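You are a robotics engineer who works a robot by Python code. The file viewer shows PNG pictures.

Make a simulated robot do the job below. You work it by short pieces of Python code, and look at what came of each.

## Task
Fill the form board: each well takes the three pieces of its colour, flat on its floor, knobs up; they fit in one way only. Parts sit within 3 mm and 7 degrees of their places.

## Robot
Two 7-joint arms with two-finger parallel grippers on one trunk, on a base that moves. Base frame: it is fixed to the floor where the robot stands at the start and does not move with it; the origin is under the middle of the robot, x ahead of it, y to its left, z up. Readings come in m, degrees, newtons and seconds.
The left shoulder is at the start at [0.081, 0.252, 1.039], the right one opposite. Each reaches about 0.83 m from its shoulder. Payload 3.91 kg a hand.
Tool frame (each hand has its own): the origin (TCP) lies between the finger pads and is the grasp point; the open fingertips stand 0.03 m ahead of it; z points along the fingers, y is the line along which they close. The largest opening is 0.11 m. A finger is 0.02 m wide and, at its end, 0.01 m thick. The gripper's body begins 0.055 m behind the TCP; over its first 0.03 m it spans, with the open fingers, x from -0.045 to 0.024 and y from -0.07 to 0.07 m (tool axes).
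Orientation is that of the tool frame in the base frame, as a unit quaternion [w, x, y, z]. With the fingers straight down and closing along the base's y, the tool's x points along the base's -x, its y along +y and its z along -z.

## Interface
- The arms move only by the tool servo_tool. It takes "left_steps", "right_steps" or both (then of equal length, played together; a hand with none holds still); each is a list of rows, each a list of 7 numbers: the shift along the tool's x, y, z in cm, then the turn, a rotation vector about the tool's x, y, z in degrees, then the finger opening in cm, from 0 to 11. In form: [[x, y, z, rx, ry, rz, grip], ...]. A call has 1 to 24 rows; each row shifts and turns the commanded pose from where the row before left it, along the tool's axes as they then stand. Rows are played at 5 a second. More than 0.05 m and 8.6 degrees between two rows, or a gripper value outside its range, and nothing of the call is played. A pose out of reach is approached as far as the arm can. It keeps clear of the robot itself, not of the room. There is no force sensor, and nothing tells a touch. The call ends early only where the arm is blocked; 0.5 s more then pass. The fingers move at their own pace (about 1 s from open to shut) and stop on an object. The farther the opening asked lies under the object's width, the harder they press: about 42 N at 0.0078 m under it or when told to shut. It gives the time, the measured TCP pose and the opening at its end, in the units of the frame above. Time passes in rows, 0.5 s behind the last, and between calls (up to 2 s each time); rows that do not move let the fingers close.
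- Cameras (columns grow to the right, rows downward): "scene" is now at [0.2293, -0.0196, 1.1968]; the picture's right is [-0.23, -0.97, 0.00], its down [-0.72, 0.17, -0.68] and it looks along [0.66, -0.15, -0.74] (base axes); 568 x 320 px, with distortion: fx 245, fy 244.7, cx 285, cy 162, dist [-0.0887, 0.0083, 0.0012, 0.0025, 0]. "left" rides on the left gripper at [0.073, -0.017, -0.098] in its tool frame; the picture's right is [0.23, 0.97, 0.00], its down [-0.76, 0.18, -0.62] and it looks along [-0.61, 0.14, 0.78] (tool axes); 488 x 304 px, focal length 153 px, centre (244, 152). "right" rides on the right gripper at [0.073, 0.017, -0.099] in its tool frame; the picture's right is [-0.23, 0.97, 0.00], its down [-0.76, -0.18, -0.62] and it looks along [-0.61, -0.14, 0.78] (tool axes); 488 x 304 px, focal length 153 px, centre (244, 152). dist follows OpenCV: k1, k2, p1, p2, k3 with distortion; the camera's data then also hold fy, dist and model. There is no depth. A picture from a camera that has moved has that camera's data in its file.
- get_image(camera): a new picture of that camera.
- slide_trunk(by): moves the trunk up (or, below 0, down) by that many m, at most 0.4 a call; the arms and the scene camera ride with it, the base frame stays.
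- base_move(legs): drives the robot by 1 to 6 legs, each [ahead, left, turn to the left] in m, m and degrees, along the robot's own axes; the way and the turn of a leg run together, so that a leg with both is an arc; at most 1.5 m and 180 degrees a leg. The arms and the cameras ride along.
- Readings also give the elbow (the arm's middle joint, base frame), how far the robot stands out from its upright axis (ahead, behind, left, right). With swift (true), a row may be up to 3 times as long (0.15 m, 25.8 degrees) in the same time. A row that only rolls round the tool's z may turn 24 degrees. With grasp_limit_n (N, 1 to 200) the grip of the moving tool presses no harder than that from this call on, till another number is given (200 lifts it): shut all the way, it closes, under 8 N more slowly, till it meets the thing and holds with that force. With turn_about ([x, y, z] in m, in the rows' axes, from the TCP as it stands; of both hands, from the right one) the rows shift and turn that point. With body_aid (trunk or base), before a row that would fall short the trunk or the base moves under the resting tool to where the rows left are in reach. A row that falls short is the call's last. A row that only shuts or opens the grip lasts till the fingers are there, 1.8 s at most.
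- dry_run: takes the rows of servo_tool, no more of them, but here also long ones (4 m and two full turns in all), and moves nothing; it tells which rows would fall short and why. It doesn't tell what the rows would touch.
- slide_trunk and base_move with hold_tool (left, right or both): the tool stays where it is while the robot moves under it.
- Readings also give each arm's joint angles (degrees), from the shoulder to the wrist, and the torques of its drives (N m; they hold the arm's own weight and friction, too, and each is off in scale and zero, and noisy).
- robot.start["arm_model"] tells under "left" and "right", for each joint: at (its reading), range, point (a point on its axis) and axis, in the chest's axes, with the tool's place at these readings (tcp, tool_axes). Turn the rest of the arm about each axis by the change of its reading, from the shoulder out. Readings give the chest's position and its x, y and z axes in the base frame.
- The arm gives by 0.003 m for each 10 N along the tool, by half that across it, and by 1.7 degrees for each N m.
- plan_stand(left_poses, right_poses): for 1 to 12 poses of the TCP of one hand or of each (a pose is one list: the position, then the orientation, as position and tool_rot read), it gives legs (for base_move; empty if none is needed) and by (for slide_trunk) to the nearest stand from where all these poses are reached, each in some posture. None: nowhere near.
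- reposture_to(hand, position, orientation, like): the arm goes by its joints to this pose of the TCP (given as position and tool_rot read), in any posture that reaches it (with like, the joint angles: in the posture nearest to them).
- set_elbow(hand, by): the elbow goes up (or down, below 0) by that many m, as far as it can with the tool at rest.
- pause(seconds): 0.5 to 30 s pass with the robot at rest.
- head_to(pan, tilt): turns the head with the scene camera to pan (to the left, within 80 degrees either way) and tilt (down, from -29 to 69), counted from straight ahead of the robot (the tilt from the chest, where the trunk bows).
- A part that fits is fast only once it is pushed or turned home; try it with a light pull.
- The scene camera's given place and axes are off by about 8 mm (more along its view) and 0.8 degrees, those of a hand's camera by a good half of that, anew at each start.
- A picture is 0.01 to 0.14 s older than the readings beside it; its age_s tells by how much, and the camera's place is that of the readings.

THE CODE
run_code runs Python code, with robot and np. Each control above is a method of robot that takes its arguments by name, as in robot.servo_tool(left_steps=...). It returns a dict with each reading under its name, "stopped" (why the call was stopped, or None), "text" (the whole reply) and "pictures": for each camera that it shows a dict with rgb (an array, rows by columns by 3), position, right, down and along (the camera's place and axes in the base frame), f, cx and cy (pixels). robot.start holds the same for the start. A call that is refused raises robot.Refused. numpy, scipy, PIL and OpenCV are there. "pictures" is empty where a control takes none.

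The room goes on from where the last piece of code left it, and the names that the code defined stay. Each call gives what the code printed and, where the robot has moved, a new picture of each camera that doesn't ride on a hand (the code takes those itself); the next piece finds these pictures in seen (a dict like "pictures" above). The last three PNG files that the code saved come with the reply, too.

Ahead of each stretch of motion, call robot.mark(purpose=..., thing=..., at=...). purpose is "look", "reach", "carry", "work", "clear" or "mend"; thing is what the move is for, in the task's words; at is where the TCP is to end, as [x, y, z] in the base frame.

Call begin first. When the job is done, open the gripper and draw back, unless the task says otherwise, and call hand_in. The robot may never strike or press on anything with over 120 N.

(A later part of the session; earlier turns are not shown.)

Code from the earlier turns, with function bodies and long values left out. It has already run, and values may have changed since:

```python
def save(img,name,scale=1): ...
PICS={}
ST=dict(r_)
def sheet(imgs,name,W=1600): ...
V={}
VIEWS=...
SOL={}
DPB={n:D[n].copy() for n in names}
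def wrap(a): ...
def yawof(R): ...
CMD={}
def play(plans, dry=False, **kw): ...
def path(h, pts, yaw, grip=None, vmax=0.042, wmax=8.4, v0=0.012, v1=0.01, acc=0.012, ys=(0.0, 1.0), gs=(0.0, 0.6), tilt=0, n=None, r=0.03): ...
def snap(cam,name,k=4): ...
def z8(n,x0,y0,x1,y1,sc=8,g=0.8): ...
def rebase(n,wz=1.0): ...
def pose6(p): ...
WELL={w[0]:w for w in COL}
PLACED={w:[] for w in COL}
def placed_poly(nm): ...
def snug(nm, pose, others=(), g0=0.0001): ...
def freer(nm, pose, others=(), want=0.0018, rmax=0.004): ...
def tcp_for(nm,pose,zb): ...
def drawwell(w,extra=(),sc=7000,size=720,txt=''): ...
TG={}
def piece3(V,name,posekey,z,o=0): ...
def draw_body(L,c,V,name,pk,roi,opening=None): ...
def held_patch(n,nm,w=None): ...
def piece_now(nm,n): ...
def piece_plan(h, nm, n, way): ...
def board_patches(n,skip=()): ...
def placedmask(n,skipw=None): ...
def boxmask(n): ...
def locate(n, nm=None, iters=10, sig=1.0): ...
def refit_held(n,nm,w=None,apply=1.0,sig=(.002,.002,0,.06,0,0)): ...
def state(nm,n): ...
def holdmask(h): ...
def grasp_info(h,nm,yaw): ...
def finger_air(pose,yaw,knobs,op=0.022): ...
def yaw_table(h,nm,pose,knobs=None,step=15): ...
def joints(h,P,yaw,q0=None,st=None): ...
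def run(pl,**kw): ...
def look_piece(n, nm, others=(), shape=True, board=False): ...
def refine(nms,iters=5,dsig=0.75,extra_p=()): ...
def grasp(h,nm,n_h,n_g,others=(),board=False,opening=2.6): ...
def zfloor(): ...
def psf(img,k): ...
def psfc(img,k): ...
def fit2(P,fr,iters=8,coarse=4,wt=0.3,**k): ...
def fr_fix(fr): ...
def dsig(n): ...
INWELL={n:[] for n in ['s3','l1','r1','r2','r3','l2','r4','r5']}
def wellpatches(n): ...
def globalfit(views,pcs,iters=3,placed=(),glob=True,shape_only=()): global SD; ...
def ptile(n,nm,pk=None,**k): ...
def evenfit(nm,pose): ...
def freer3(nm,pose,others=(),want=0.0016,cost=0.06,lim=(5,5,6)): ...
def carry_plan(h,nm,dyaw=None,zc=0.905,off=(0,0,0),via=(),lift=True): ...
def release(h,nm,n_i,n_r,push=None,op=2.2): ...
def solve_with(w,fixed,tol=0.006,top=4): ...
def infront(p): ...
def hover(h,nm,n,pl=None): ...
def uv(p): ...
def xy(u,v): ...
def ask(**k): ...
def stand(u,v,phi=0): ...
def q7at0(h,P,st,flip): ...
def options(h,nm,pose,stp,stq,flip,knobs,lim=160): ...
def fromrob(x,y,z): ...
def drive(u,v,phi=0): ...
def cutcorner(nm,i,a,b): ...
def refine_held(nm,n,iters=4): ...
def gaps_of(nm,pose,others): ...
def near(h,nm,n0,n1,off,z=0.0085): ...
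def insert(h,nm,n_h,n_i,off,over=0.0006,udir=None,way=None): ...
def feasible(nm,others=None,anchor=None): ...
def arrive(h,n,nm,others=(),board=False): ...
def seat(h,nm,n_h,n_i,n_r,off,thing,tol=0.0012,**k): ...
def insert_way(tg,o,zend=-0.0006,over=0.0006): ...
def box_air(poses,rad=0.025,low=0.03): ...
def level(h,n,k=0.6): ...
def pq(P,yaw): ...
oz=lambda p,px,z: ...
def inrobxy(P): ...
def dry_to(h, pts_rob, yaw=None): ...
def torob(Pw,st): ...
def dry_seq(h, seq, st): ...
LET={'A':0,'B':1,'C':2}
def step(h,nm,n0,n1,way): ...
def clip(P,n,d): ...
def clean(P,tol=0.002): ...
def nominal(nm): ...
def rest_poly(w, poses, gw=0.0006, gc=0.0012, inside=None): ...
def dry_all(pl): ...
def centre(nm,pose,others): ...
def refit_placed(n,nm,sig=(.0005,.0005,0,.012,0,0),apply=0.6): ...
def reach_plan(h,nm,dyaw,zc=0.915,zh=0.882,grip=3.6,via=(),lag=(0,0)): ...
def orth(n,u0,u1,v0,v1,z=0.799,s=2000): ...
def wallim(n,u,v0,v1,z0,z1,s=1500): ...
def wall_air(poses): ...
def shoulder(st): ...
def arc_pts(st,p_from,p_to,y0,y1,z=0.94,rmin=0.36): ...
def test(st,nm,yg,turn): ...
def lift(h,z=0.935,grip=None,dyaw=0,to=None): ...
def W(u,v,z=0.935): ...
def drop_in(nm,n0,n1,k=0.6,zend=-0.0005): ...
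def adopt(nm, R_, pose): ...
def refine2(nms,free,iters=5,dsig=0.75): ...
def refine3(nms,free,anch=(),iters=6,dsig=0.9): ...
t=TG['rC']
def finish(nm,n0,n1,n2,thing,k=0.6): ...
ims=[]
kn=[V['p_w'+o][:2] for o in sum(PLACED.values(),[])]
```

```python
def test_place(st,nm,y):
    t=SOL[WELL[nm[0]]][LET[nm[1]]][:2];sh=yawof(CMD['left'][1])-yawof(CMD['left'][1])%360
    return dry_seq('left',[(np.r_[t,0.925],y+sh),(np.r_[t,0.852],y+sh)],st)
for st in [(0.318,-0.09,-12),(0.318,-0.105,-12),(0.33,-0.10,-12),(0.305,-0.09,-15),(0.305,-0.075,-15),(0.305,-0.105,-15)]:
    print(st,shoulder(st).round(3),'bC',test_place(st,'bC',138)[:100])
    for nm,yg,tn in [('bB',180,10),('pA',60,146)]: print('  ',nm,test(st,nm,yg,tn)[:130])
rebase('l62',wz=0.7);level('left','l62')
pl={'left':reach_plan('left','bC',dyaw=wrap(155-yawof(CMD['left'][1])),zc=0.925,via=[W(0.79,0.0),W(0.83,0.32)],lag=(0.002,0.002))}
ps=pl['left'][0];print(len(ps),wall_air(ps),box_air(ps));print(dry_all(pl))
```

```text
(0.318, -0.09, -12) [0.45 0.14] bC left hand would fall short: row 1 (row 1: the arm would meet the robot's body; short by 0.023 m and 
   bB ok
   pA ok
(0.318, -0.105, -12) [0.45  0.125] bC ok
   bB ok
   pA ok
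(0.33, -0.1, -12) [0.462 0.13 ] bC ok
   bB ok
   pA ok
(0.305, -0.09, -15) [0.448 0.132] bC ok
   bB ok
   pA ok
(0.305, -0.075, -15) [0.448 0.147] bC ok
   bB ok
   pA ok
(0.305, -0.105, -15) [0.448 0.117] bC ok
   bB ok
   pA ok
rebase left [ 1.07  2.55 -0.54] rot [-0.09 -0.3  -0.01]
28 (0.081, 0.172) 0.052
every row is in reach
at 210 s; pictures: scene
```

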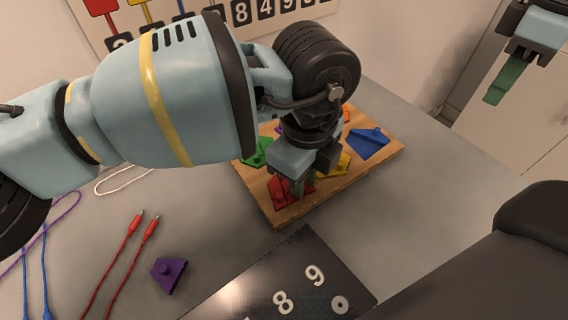

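```python
robot.mark(purpose="reach",thing="blue piece",at=[float(V['p_bC'][0]),float(V['p_bC'][1]),0.842])
run(pl)
n='l63';h='left';snap(h,n);save(PICS[n]['rgb'],'b.png',3)
INWELL[n]=sum(PLACED.values(),[]);V['d_'+n][:3]+=[0.0,-0.003,0.0];DPB[n][:3]=V['d_'+n][:3]
P=look_piece(n,'bC',['yC','pC','bB'])
sheet([p.view(4) for p in P if p.ok],'v.png',W=1800)
```

```text
24 rows
left at [1.0252 0.3629 0.927 ] err mm [-1.3  2.2  0. ] deg [ 0.15  0.1  -0.16] w 0.0357 q [121. 101. -74.  79. -92. 104. -12.]
4 rows
left at [1.0581 0.4547 0.8827] err mm [-2.   2.5  0.7] deg [-0.31  0.19 -0.07] w 0.0357 q [114.  94. -74.  50. -94.  96. -35.]
l63 d [ 0.89 -2.28 -1.2   0.07 -0.07 -0.04] rms [5.4, 5.4, 5.1, 3.6]
at 217 s; pictures: scene, b.png, v.png
```

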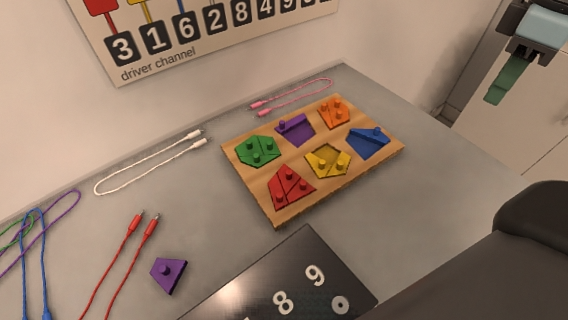

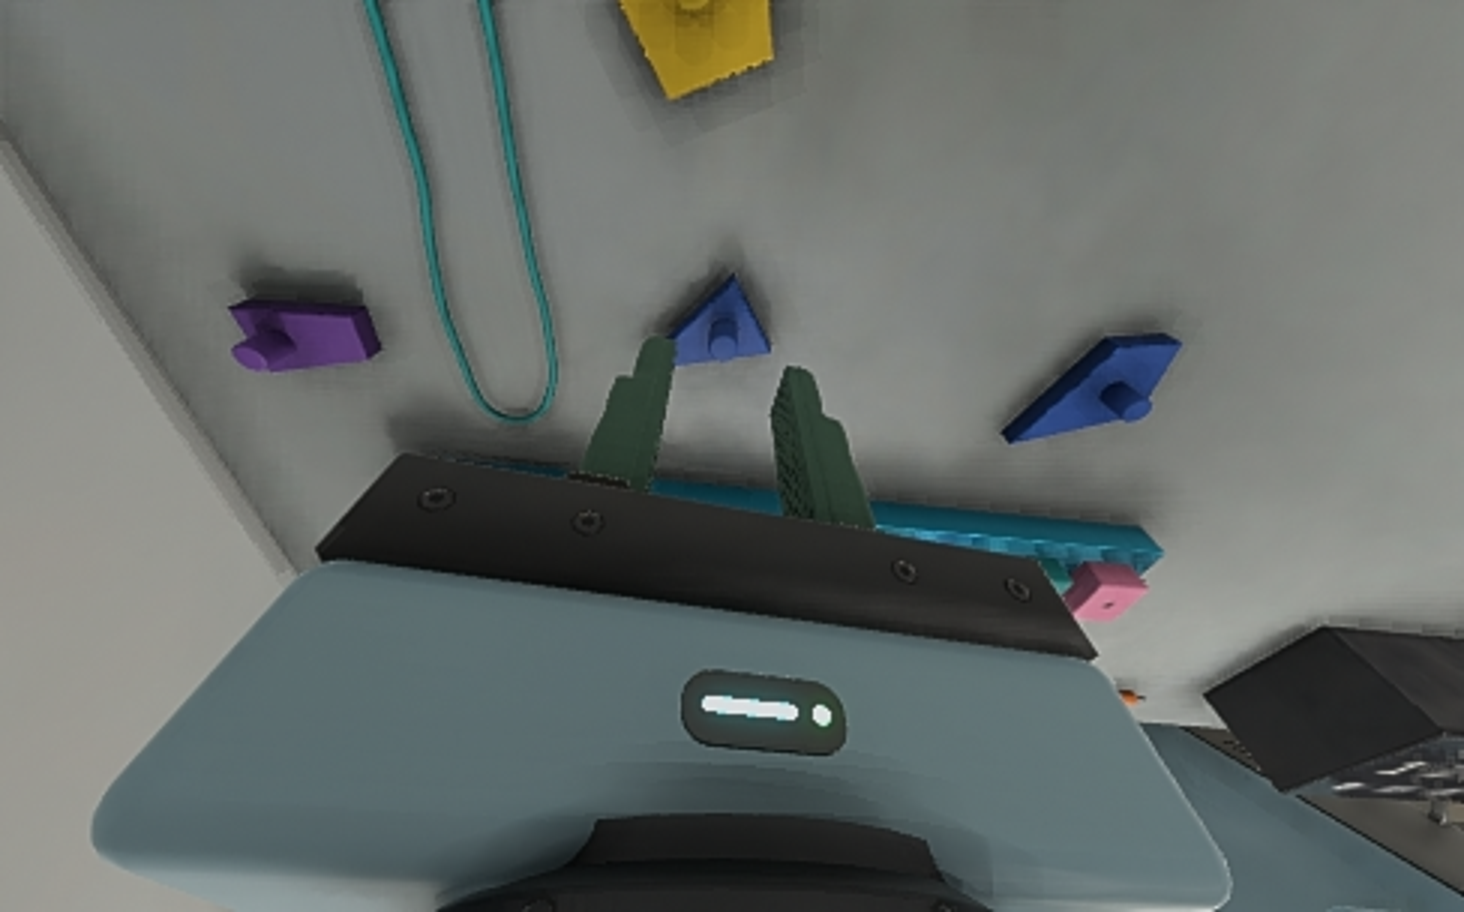

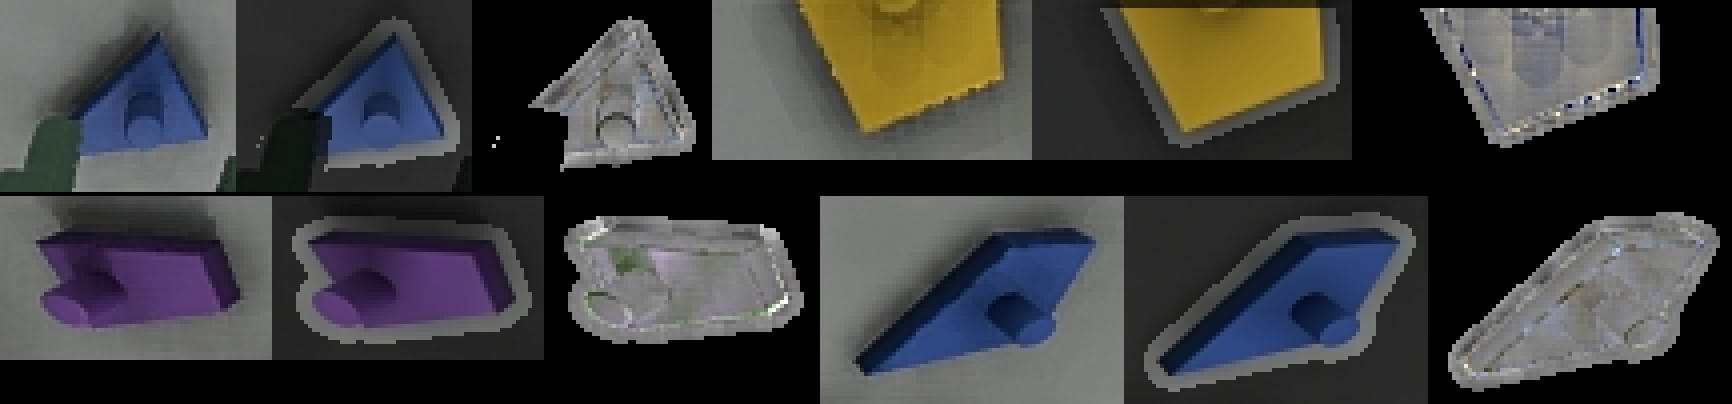

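```python
VIEWS['bB']=['l34','l51','l57','l63'];VIEWS['yC']=['l34','l57','l63']
P=refine3(['bC','bB','yC','pC'],['l57','l58','l51','l34','l45','l63'],[('l34','yB'),('l34','rC'),('l57','rC'),('l45','gC'),('l45','rB'),('l51','rB'),('l28','gC')])
for n in ['l57','l58','l51','l34','l45','l63']: print(n,pose6(V['d_'+n]-DPB[n]))
im=grasp('left','bC','l63','l64',others=['pC','bB','yC'])
refine_held('bC','l64')
sheet([im,z8('l64',180,60,320,170,5)],'v.png',W=1700);save(PICS['l64']['rgb'],'b.png',3)
```

```text
bC <70> 34.0 <75> 56.7 <34> 58.3  A=932 [1.0576 0.4507]
bB <104> 37.0 <88> 26.2 <122> 58.1 <45> 57.2  A=1670 [0.9927 0.283 ]
yC <103> 33.4 <99> 42.6 <79> 48.9 <79> 41.3  A=1698 [1.1568 0.437 ]
pC <104> 19.8 <87> 47.1 <88> 28.9 <80> 46.0  A=1121 [1.0915 0.6319]
[('l57', 'bC', 4.0), ('l51', 'bC', 2.9), ('l58', 'bC', 3.8), ('l63', 'bC', 5.1), ('l34', 'bB', 5.4), ('l51', 'bB', 5.9), ('l57', 'bB', 3.2), ('l63', 'bB', 3.4), ('l34', 'yC', 7.1), ('l57', 'yC', 5.2), ('l63', 'yC', 4.7), ('l45', 'pC', 4.2), ('l57', 'pC', 6.0), ('l63', 'pC', 4.1), ('l34', 'yB', 4.5), ('l34', 'rC', 3.5), ('l57', 'rC', 3.9), ('l45', 'gC', 3.9), ('l45', 'rB', 6.4), ('l51', 'rB', 4.7), ('l28', 'gC', 4.8)]
l57 [-0.81  0.37 -0.05 -0.04  0.17  0.16]
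l58 [-0.17  0.24 -0.61 -0.02  0.06  0.09]
l51 [ 1.34 -1.06  0.19  0.    0.05  0.03]
l34 [-1.56 -0.87  0.02 -0.09 -0.02  0.09]
l45 [ 0.12 -0.68 -0.44 -0.09 -0.05 -0.06]
l63 [ 0.72 -2.09 -1.37  0.07  0.03  0.07]
rebase left [-1.44 -3.14 -0.13] rot [-0.16  0.2  -0.02]
left at [1.0589 0.4562 0.8426] err mm [1.3 5.5 0.8] deg [-0.31  0.19 -0.05] w 0.0109 q [109.  94. -79.  50. -87.  88. -36.]
at grip: tcp-cmd [0.93 0.23 0.45] seen [('piece', 4.4), ('piece', 3.3), ('piece', 5.1)]
held [   0.      0.     -0.45 -155.      0.      0.  ] -> [   0.26   -0.04   -0.45 -154.67    0.      0.  ] sd [0.16 0.1  0.   0.17 0.   0.  ] rms 5.7
held [   0.26   -0.04   -0.45 -154.67    0.      0.  ] -> [   0.29   -0.05   -0.45 -154.69    0.      0.  ] sd [0.15 0.09 0.   0.17 0.   0.  ] rms 5.7
bC <70> 34.0 <75> 56.6 <34> 58.2  A=930 [   0.31   -0.08   -0.45 -154.7     0.      0.  ]
at 220 s; pictures: scene, v.png, b.png
```

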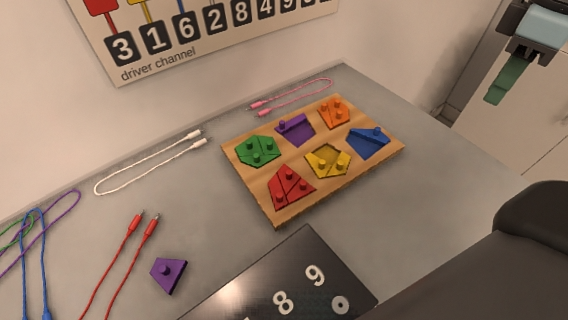

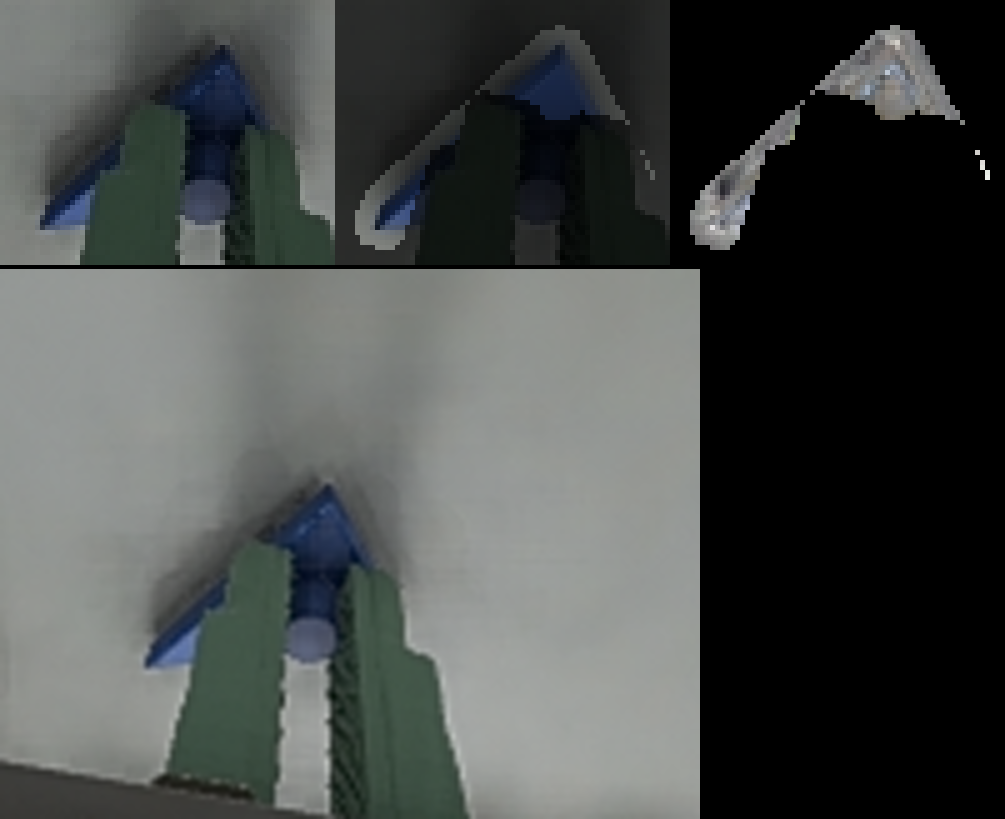

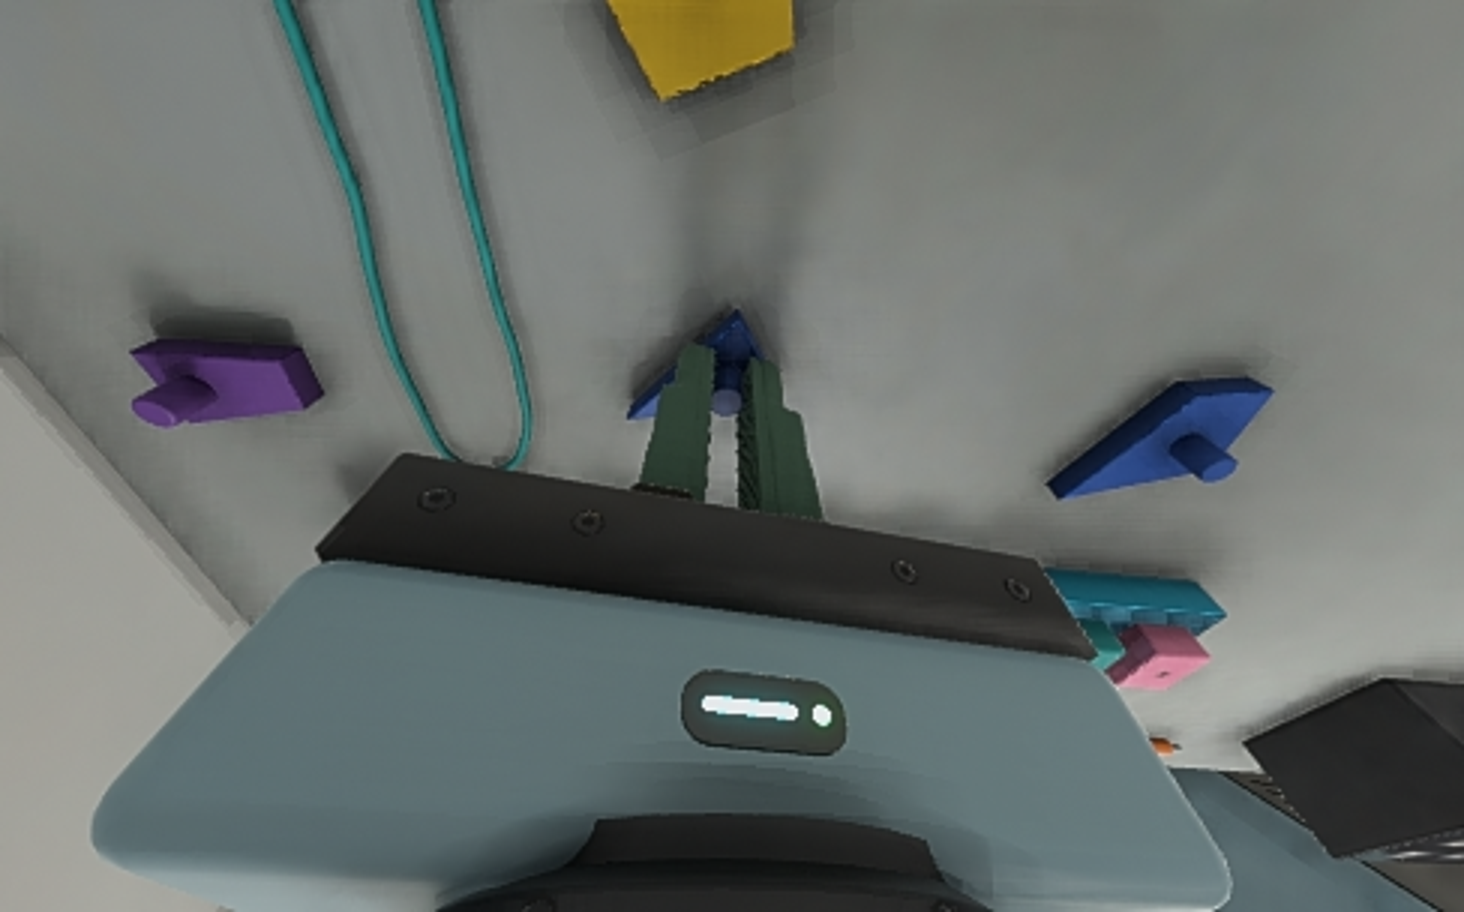

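```python
VIEWS['pC'].append('l64');VIEWS['bB'].append('l64');VIEWS['yC'].append('l64')
rs=solve_with('blue',{'bA':V['p_wbA'][[0,1,3]]});SOL['blue']=rs[0][0];print(rs[0][1])
nom=SOL['blue'][2];sn=snug('bC',nom,['bA'])
print('snug-nom',((sn-nom)*[1e3,1e3,57.3]).round(2),'gaps nom',(np.sort(gaps_of('bC',nom,['bA']))[:6]*1e3).round(2),'gaps snug',(np.sort(gaps_of('bC',sn,['bA']))[:6]*1e3).round(2))
nbA=nominal('bA');print('bA from nominal',((V['p_wbA'][[0,1,3]]-nbA)*[1e3,1e3,57.3]).round(2))
TG['bC']=sn;off=freer3('bC',sn,['bA'])
sheet([drawwell('blue',[('bC',sn,(255,0,0)),('bC',sn+off,(255,150,0)),('bB',SOL['blue'][1],(0,150,0))])],'a.png')
def pre_drive(Pw,yaw,st):
    # where a pose of the next stand lies for the present one
    return fromrob(*torob(Pw,st)),yaw+(ST['robot x, y, heading'][2]+21.9-st[2])
STC=(0.305,-0.095,-15)
rebase('l64',wz=0.7);level('left','l64')
Ph,yh=tcp_for('bC',TG['bC']+off,zfloor()+0.065)
Pp,yp=pre_drive(Ph,yh,STC);print(uv(Pp),Pp[2],yp)
P0=CMD['left'][0]
pl={'left':path('left',[np.r_[P0[:2],0.925],W(0.83,0.32),W(0.81,0.0,0.93),Pp],wrap(yp-yawof(CMD['left'][1])),ys=(0.02,0.0),r=0.025,v1=0.016)}
ps=pl['left'][0];print(len(ps),wall_air(ps),box_air(ps,rad=0.04,low=0.043));print(dry_all(pl))
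```

```text
0.0001442454670734783
snug-nom [-1.42 -0.91 -0.25] gaps nom [ 0.95  1.07  1.2   1.4   1.82 19.04] gaps snug [ 0.1   0.1   0.1   0.58  3.24 17.61]
bA g=0.62 [(17, 0.52, 0.54), (34, 0.93, 0.52), (56, 0.42, 0.69), (5, 1.04, 1.05)]
bA from nominal [ 0.13 -0.13  0.69]
bC entry offset [2.26 1.11] 0.6 air along the way [1.36, 0.86, 0.48, 0.1]
rebase left [0.93 0.23 0.45] rot [-0.16  0.14  0.02]
[ 0.7932 -0.1491] 0.9192490557040931 141.21518520967498
27 (0.079, 0.173) 0.093
every row is in reach
at 220 s; pictures: scene, a.png
```

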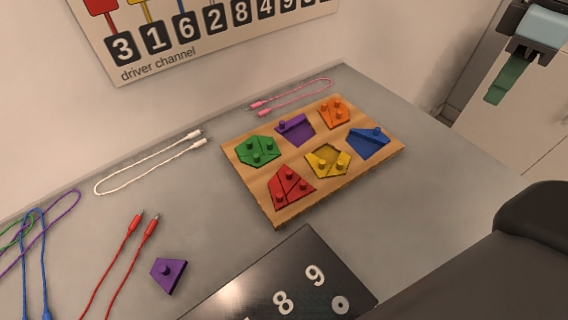

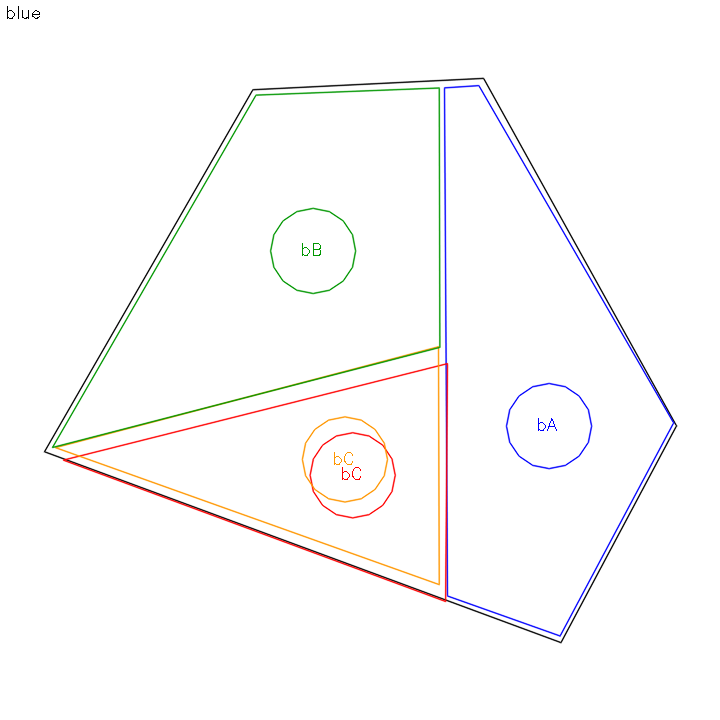

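```python
off=off+0.2*(sn-nom);TG['bC']=nom+0.8*(sn-nom)
robot.mark(purpose="carry",thing="blue piece",at=[float(TG['bC'][0]),float(TG['bC'][1]),0.853])
run(pl)
drive(*STC)
def look_held(nm,n,sig=2.5):
    snap('left',n);INWELL[n]=sum(PLACED.values(),[])
    P=locate(n,nm,sig=sig);im=refit_held(n,nm,WELL[nm[0]],apply=0);state(nm,n);sheet([im],'v.png');save(PICS[n]['rgb'],'b.png',3);return P
P=look_held('bC','l65')
```

```text
24 rows
left at [ 0.7226 -0.349   0.9241] err mm [-1.2  4.6 -1.7] deg [0.3  0.14 0.15] w 0.0109 q [129.   8. -83.  95. -84.  97.  84.]
3 rows
left at [ 0.6799 -0.4291  0.917 ] err mm [-0.5  5.1 -2.2] deg [ 0.36 -0.01 -0.01] w 0.0109 q [129.  -8. -84.  75. -86.  96.  79.]
base [ 0.3099 -0.0921] -14.8 t 228.1
l65 d [-0.19 -1.46 -0.13  0.04 -0.19 -0.12] sd [0.05 0.11 0.08 0.03 0.01 0.01] rms ['g7.3', 'p6.3', 'o7.9', 'r7.7', 'y6.7', 'b5.1', 'b2.6']
held [   0.31   -0.08   -0.45 -154.7     0.      0.  ] -> [   0.12   -0.25   -0.45 -154.88    0.      0.  ] sd [0.09 0.06 0.   0.17 0.   0.  ] rms 5.0
bC from target mm [3.96 5.91] deg 0.46 above floor 61.98 tilt [-0.18 -0.34] gaps [-3.99  1.62  2.13  6.31  6.49] tcp-cmd [-0.79 -0.64 -3.03]
at 228 s; pictures: scene, v.png, b.png
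```

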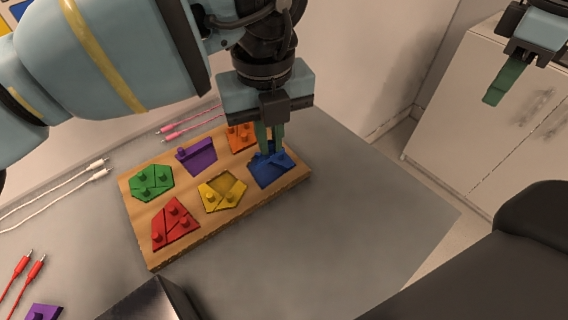

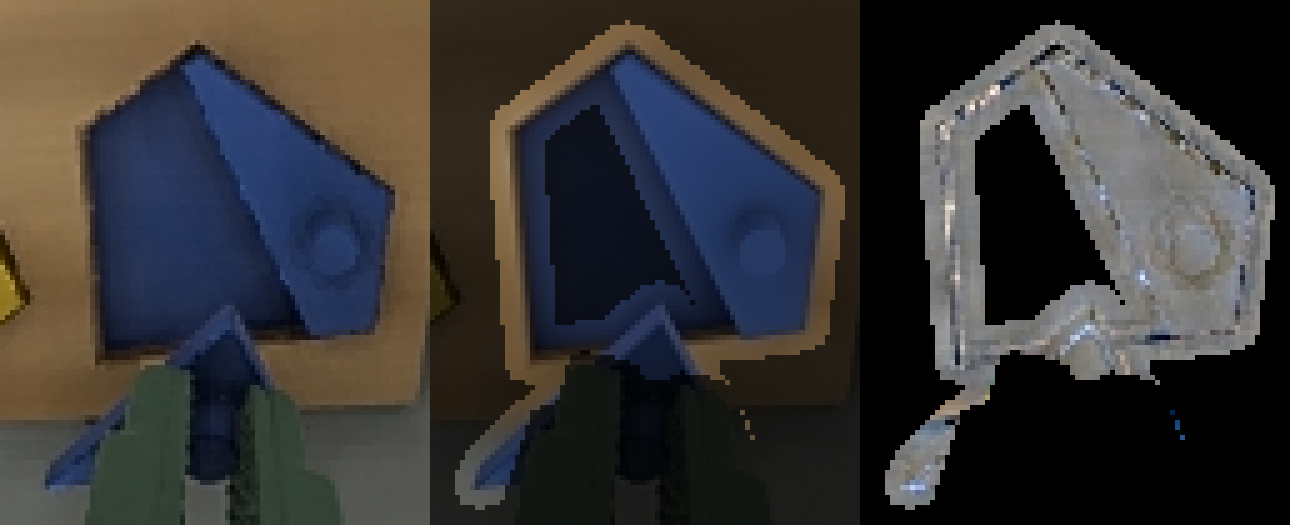

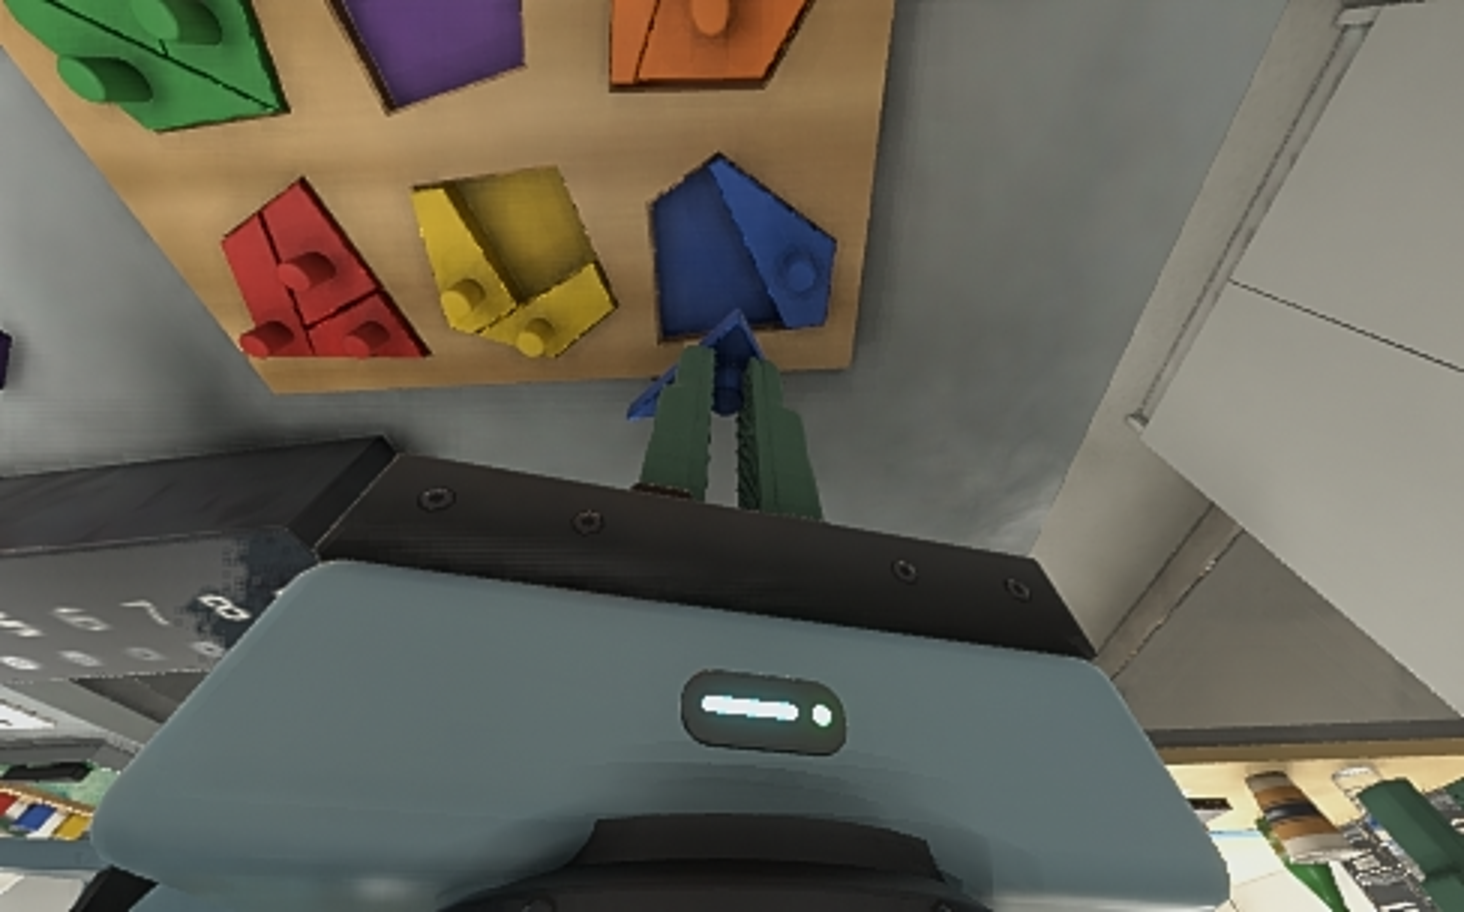

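```python
q=refit_placed('l65','bC')
rs=solve_with('blue',{'bA':V['p_wbA'][[0,1,3]]});SOL['blue']=rs[0][0];nom=SOL['blue'][2];sn=snug('bC',nom,['bA']);print(((sn-nom)*[1e3,1e3,57.3]).round(2))
TG['bC']=nom+0.8*(sn-nom);off=freer3('bC',TG['bC'],['bA'])
t=TG['bC']+off;way=[(t,0.046),(t,0.028),(t,0.017),(t,0.0125)]
tx=play({'left':piece_plan('left','bC','l65',way)},dry=True);print(tx)
if tx.startswith('every'): step('left','bC','l65','l66',way)
```

```text
l65 d [ 0.09 -1.45 -0.08  0.04 -0.12 -0.11] sd [0.05 0.1  0.07 0.03 0.01 0.01] rms ['g7.4', 'p6.3', 'o7.8', 'r7.8', 'y6.7', 'b5.1', 'b2.6']
bA moved [-0.06 -0.25  0.   -0.39  0.    0.  ] sd [0.21 0.16 0.   0.22 0.   0.  ]
[-1.46 -0.99 -0.18]
bC entry offset [1.91 1.02] 0.4 air along the way [1.42, 0.98, 0.63, 0.28]
every row is in reach
left at [ 0.5477 -0.5832  0.8667] err mm [-1.6 -0.4 -2.9] deg [ 0.36 -0.01  0.06] w 0.0109 q [125.  -9. -88.  75. -89.  92.  79.]
l66 d [-0.21 -0.91  0.55  0.11  0.09 -0.15] sd [0.04 0.07 0.06 0.02 0.01 0.01] rms ['g10.3', 'p4.7', 'o9.9', 'r8.2', 'y7.1', 'b5.2', 'b2.9']
held [   0.31   -0.08   -0.45 -154.7     0.      0.  ] -> [   0.05   -0.29   -0.45 -154.74    0.      0.  ] sd [0.13 0.08 0.   0.17 0.   0.  ] rms 5.2
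bC from target mm [1.48 0.55] deg 0.46 above floor 13.24 tilt [ 0.08 -0.42] gaps [0.98 1.03 1.16 1.67 2.07] tcp-cmd [-0.93 -1.17 -2.16]
at 229 s; pictures: scene, v.png
```

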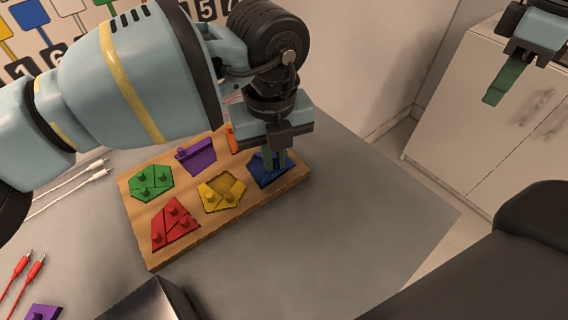

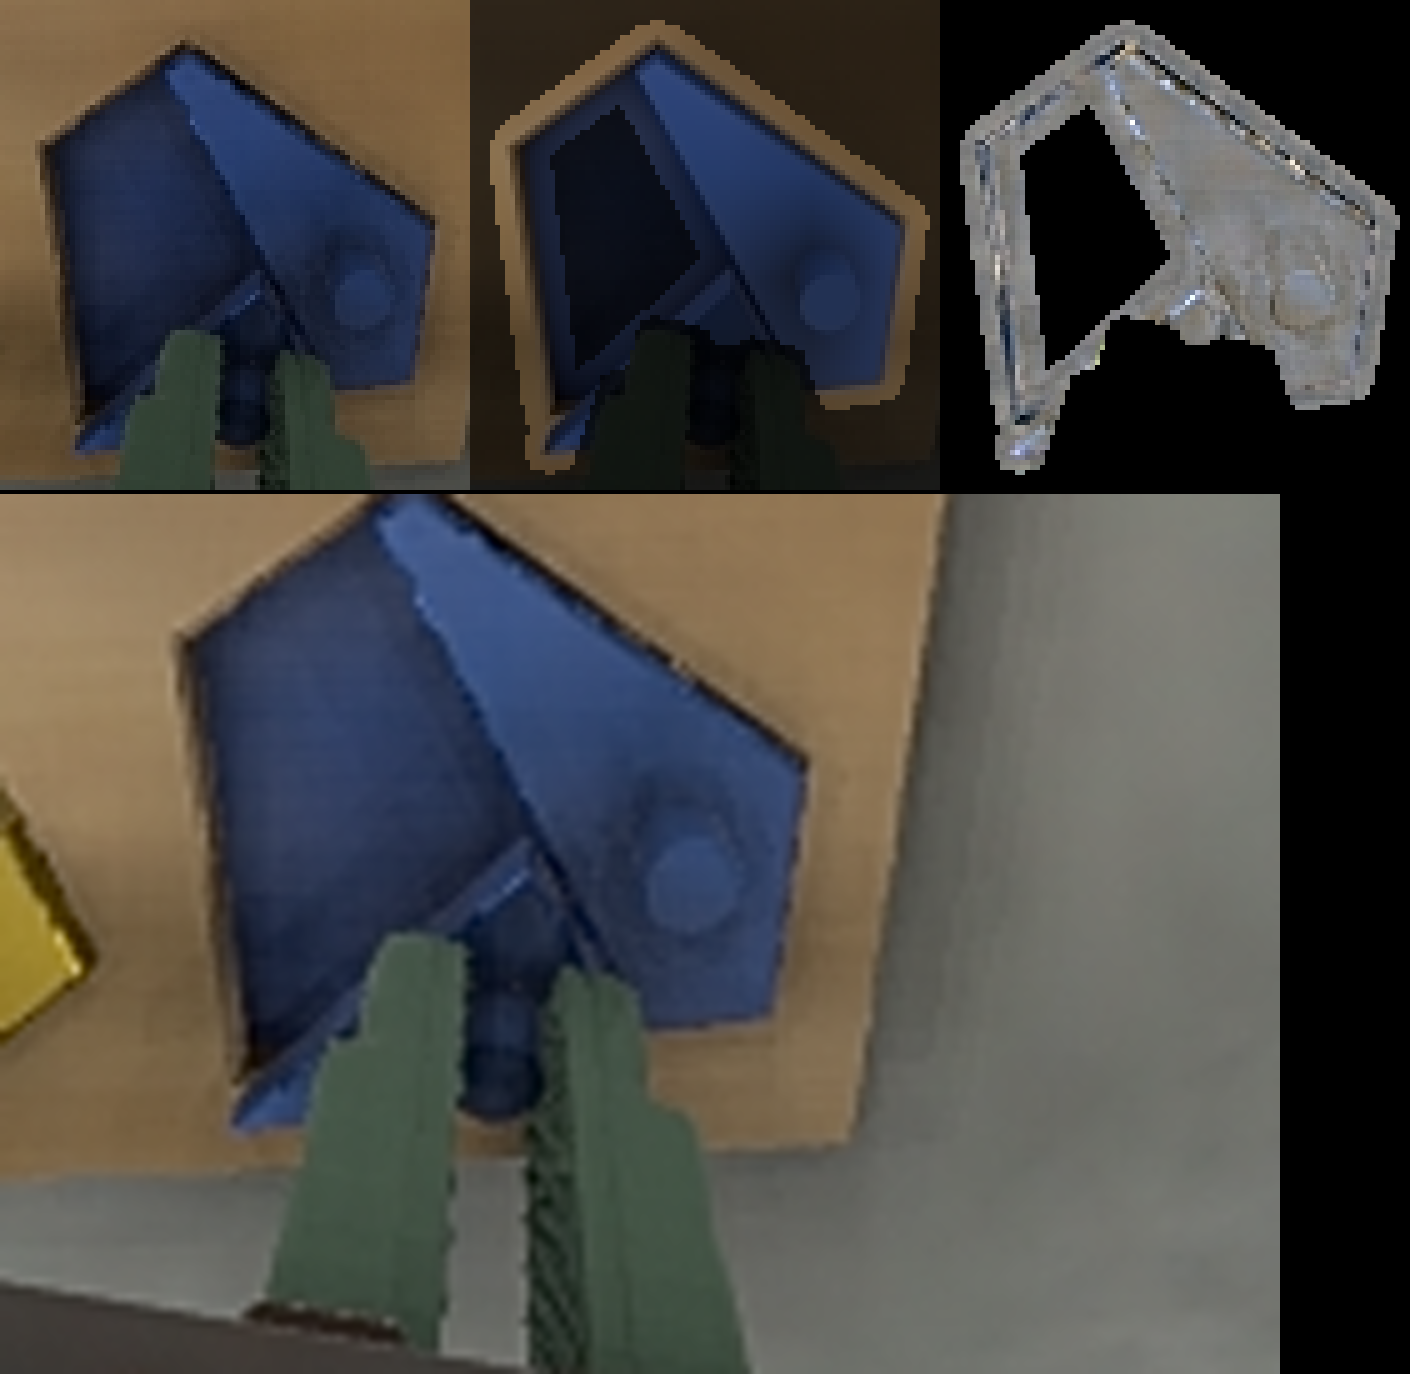

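```python
p,z,_=piece_now('bC','l66');off=p-TG['bC'];off[2]=np.radians(wrap(np.degrees(off[2])))
ok=seat('left','bC','l66','l67','l68',off,'blue piece',over=0.0003)
```

```text
left at [ 0.5479 -0.583   0.8542] err mm [ 0.4  0.4 -1.6] deg [ 0.21 -0.08 -0.1 ] w 0.0109 q [123.  -9. -89.  75. -90.  91.  79.]
l67 d [ 0.45 -0.35  0.41  0.23 -0.02  0.01] sd [0.04 0.06 0.06 0.02 0.01 0.01] rms ['g12.6', 'p5.3', 'o9.7', 'r8.5', 'y7.1', 'b5.4', 'b3.8']
held [   0.31   -0.08   -0.45 -154.7     0.      0.  ] -> [   0.99   -1.08   -0.45 -155.05    0.      0.  ] sd [0.28 0.17 0.   0.46 0.   0.  ] rms 5.3
bC from target mm [ 0.32 -0.02] deg 0.03 above floor -0.06 tilt [-0.09 -0.43] gaps [0.29 0.57 0.59 0.64 3.  ] tcp-cmd [-0.45 -1.1  -1.62]
left at [ 0.5467 -0.5834  0.855 ] err mm [-0.8  0.  -0.8] deg [ 0.11 -0.04  0.05] w 0.0219 q [123.  -9. -89.  75. -90.  91.  79.]
l68 d [-0.47 -0.15 -0.19  0.15  0.03 -0.09] sd [0.04 0.06 0.06 0.02 0.01 0.01] rms ['g12.3', 'p5.2', 'o8.6', 'r7.8', 'y6.5', 'b5.3', 'b3.3']
let go: moved [ 0.02 -0.05  0.   -0.    0.    0.  ] from target [ 0.34 -0.08] 0.02 gaps [ 0.24  0.54  0.61  0.67  3.04 17.81] tcp moved [-0.46  0.25 -0.05]
at 231 s; pictures: scene, v.png
```

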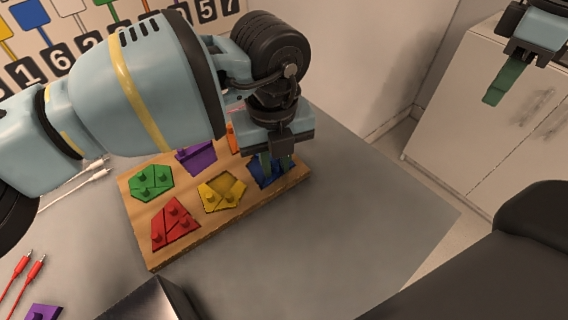

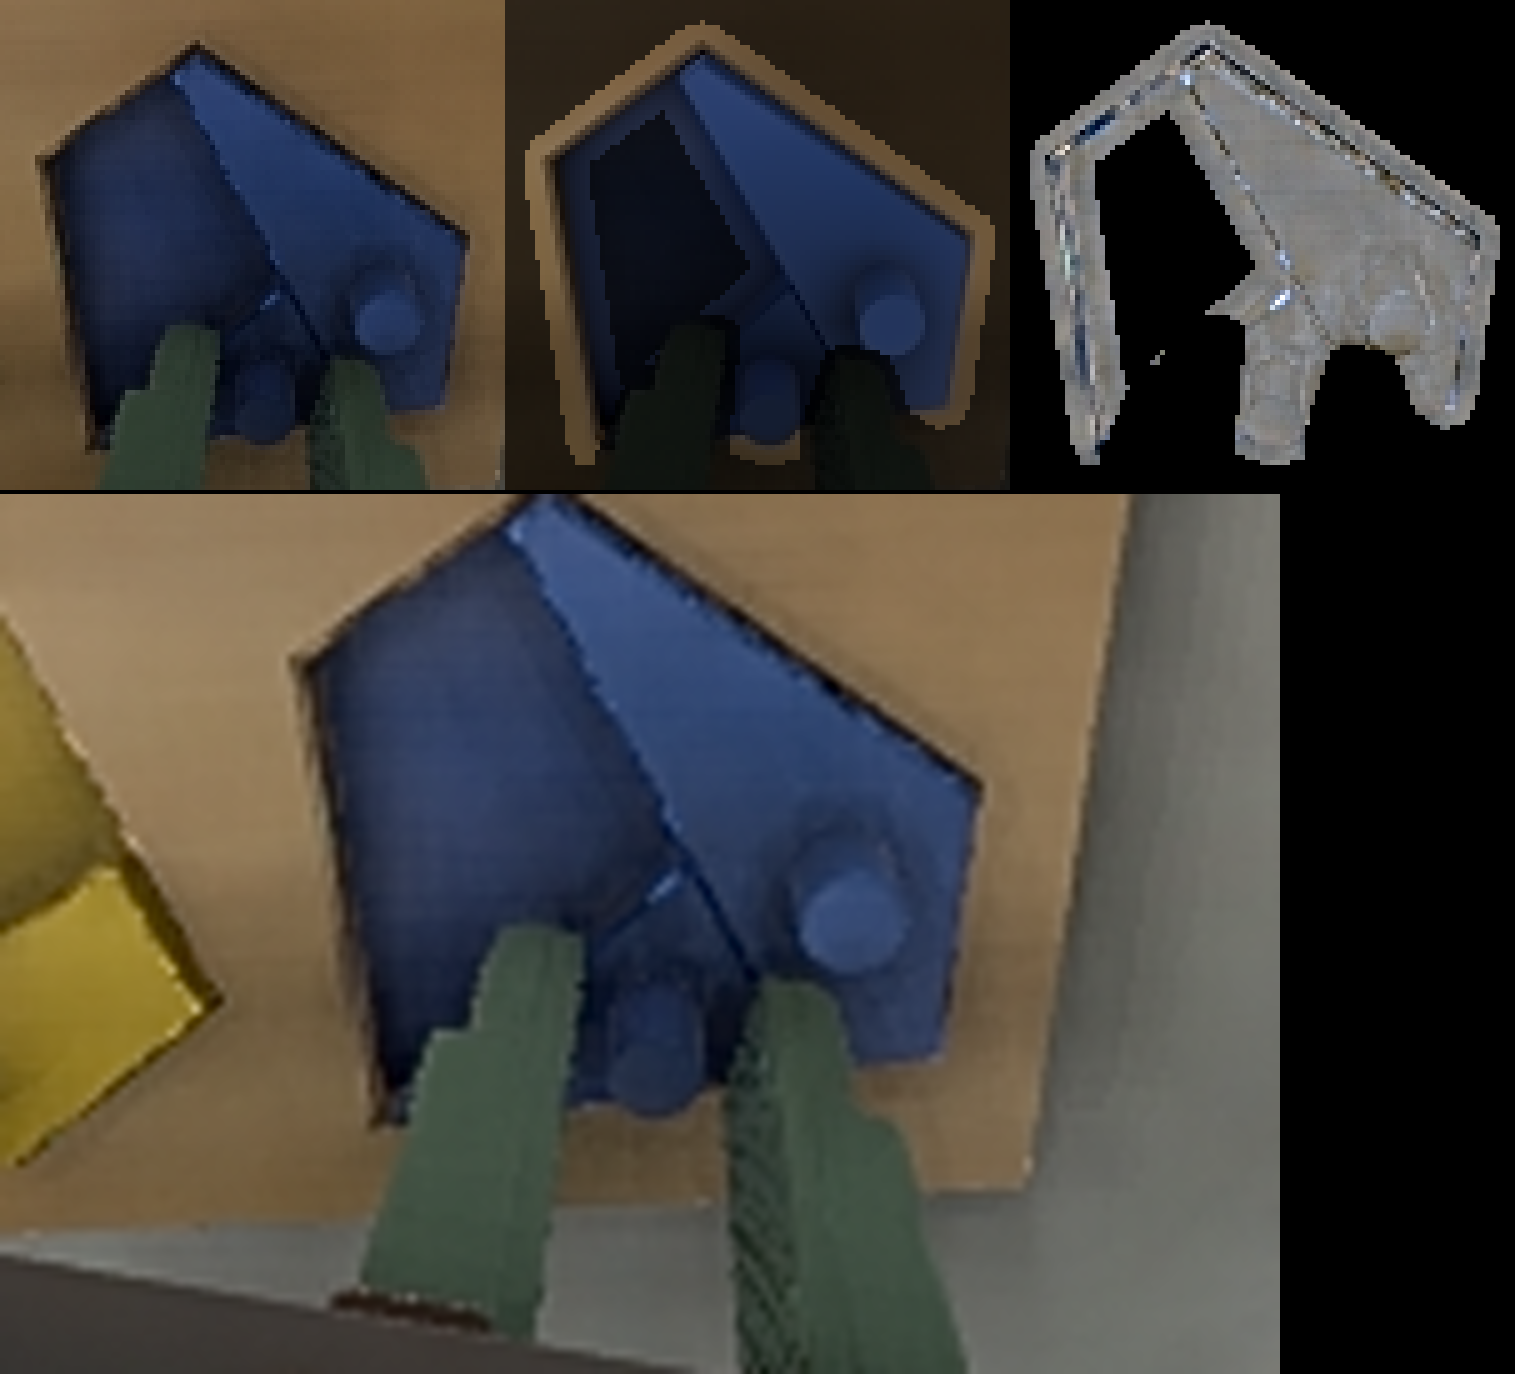

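```python
rebase('l68',wz=0.7);level('left','l68')
pl={'left':reach_plan('left','bB',dyaw=wrap(178-yawof(CMD['left'][1])),zc=0.92,via=[W(0.79,-0.10,0.93),W(0.81,0.2,0.93)],lag=(0.001,0.004))}
ps=pl['left'][0];print(len(ps),wall_air(ps),box_air(ps));t=dry_all(pl);print(t)
if t.startswith('every'):
    robot.mark(purpose="reach",thing="blue piece",at=[float(V['p_bB'][0]),float(V['p_bB'][1]),0.842])
    run(pl)
    n='l69';h='left';snap(h,n);save(PICS[n]['rgb'],'b.png',3)
    INWELL[n]=sum(PLACED.values(),[]);V['d_'+n][:3]+=[0.0,-0.002,0.0];DPB[n][:3]=V['d_'+n][:3]
    P=look_piece(n,'bB',['yC','pC'])
    sheet([p.view(4) for p in P if p.ok],'v.png',W=1800)
```

```text
rebase left [-0.91 -0.85 -1.68] rot [ 0.29  0.01 -0.12]
28 (0.092, 0.347) 0.093
every row is in reach
24 rows
left at [0.9549 0.1947 0.9221] err mm [-0.7 -0.7 -0.2] deg [-0.03 -0.24 -0.26] w 0.0353 q [116.  97. -70.  73. -93. 102.   6.]
4 rows
left at [0.9941 0.2853 0.8806] err mm [ 0.4 -1.7 -1.4] deg [ 0.    0.11 -0.29] w 0.0353 q [ 112.   87.  -66.   38. -100.   97.  -15.]
l69 d [ 0.8  -1.11  0.49 -0.04  0.    0.02] rms [4.8]
at 238 s; pictures: scene, b.png, v.png
```

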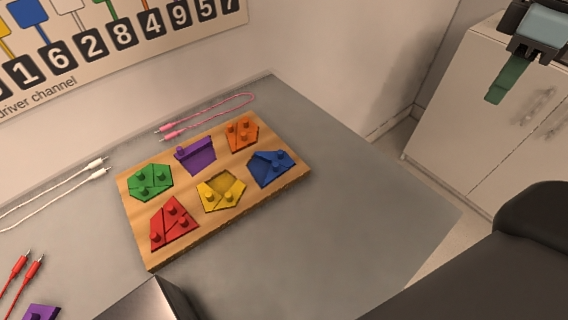

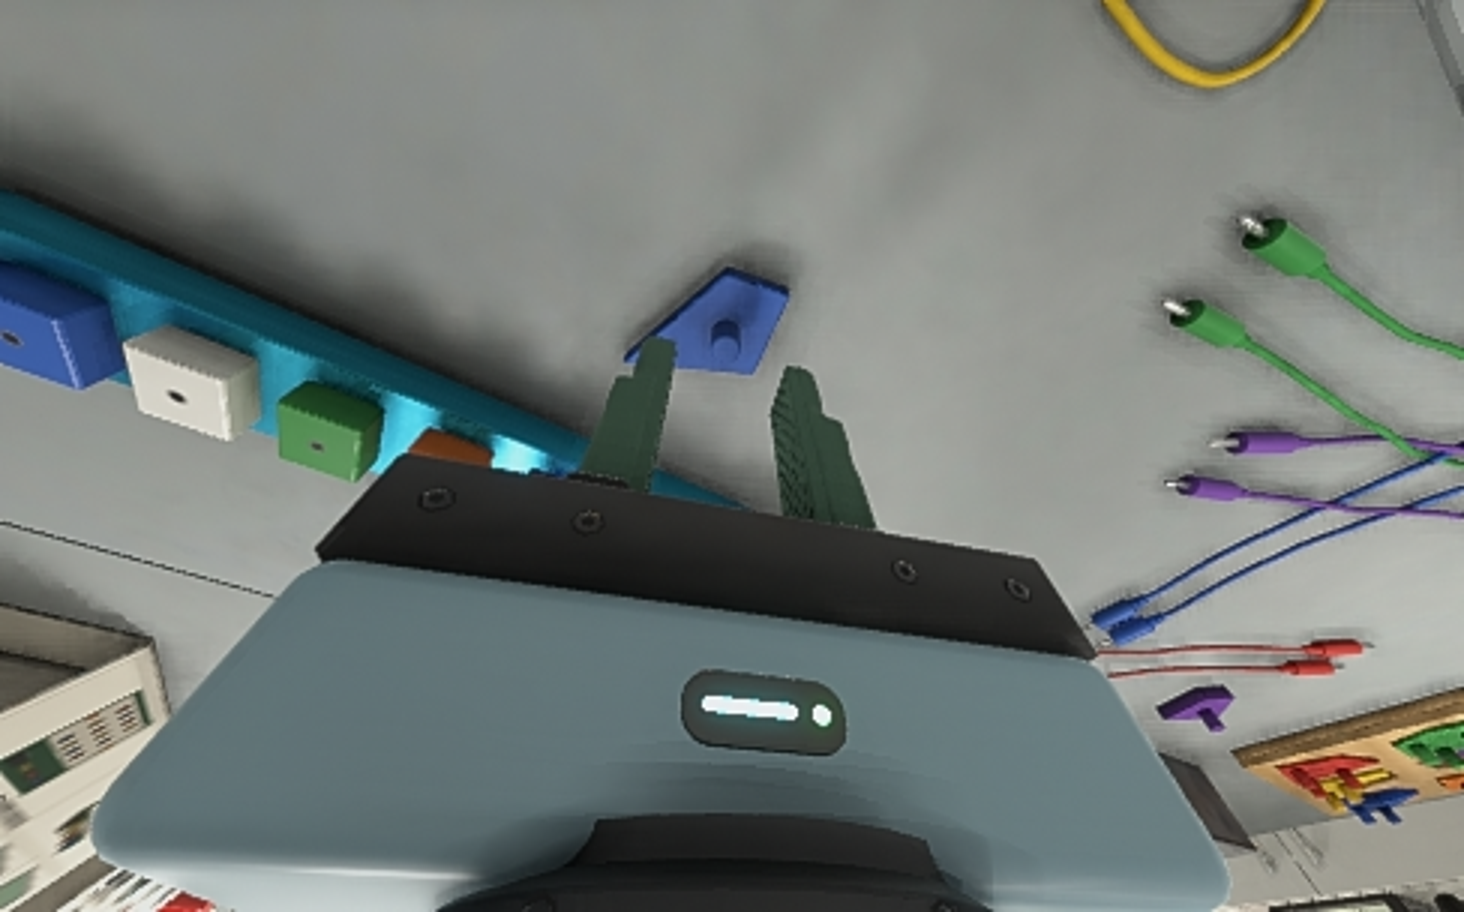

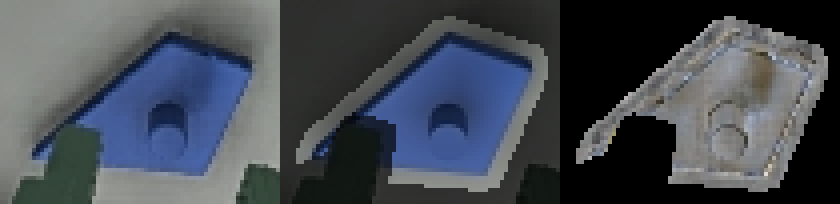

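```python
P=refine3(['bB'],['l69'],[])
im=grasp('left','bB','l69','l70',others=['pA'])
refine_held('bB','l70')
old=V['p_hbB'].copy();refit_held('l70','bB',sig=(.002,.002,.001,.06,0,0),apply=0)
rs=solve_with('blue',{o:V['p_w'+o][[0,1,3]] for o in ('bA','bC')});print([round(r[1]*1e3,2) for r in rs])
TG['bB']=centre('bB',rs[0][0][1],['bA','bC']);nom=evenfit('bB',TG['bB']);print(((TG['bB']-nom)*[1e3,1e3,57.3]).round(2))
sheet([im,z8('l70',180,60,320,170,5),drawwell('blue',[('bB',TG['bB'],(255,0,0))])],'v.png',W=1700)
```

```text
bB <105> 37.3 <88> 26.1 <122> 58.2 <46> 56.9  A=1670 [0.9927 0.283 ]
[('l34', 'bB', 5.5), ('l51', 'bB', 5.9), ('l57', 'bB', 3.3), ('l63', 'bB', 3.4), ('l64', 'bB', 3.3), ('l69', 'bB', 4.7)]
rebase left [ 1.03 -4.1  -0.27] rot [-0.03  0.11 -0.32]
left at [0.9923 0.2862 0.8417] err mm [-0.4  3.2 -0.1] deg [0.   0.   0.49] w 0.0106 q [104.  88. -70.  40. -91.  90. -14.]
at grip: tcp-cmd [-0.43  0.17  0.47] seen [('piece', 6.8)]
held [   0.      0.     -0.47 -178.11    0.      0.  ] -> [  -0.25    0.04   -0.47 -178.13    0.      0.  ] sd [0.05 0.05 0.   0.08 0.   0.  ] rms 4.4
held [  -0.25    0.04   -0.47 -178.13    0.      0.  ] -> [  -0.26    0.05   -0.47 -178.13    0.      0.  ] sd [0.05 0.05 0.   0.08 0.   0.  ] rms 4.4
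bB <105> 37.3 <88> 26.0 <122> 58.3 <46> 56.9  A=1668 [  -0.26    0.04   -0.47 -178.11    0.      0.  ]
held [  -0.26    0.04   -0.47 -178.11    0.      0.  ] -> [  -0.08    0.05   -0.88 -178.11    0.      0.  ] sd [0.1  0.05 0.21 0.08 0.   0.  ] rms 4.3
[-0.06, -0.06, -0.06, -0.06]
bB entry offset [ 0.09 -0.  ] 0.1 air along the way [1.16, 1.14, 1.12, 1.1]
gaps [1.16 1.18 1.22 1.28 1.39 1.42 1.5  1.71]
bB g=0.80 [(26, 0.92, 0.68), (58, 0.78, 0.82)]
[-0.21 -0.22 -0.18]
at 241 s; pictures: scene, v.png
```

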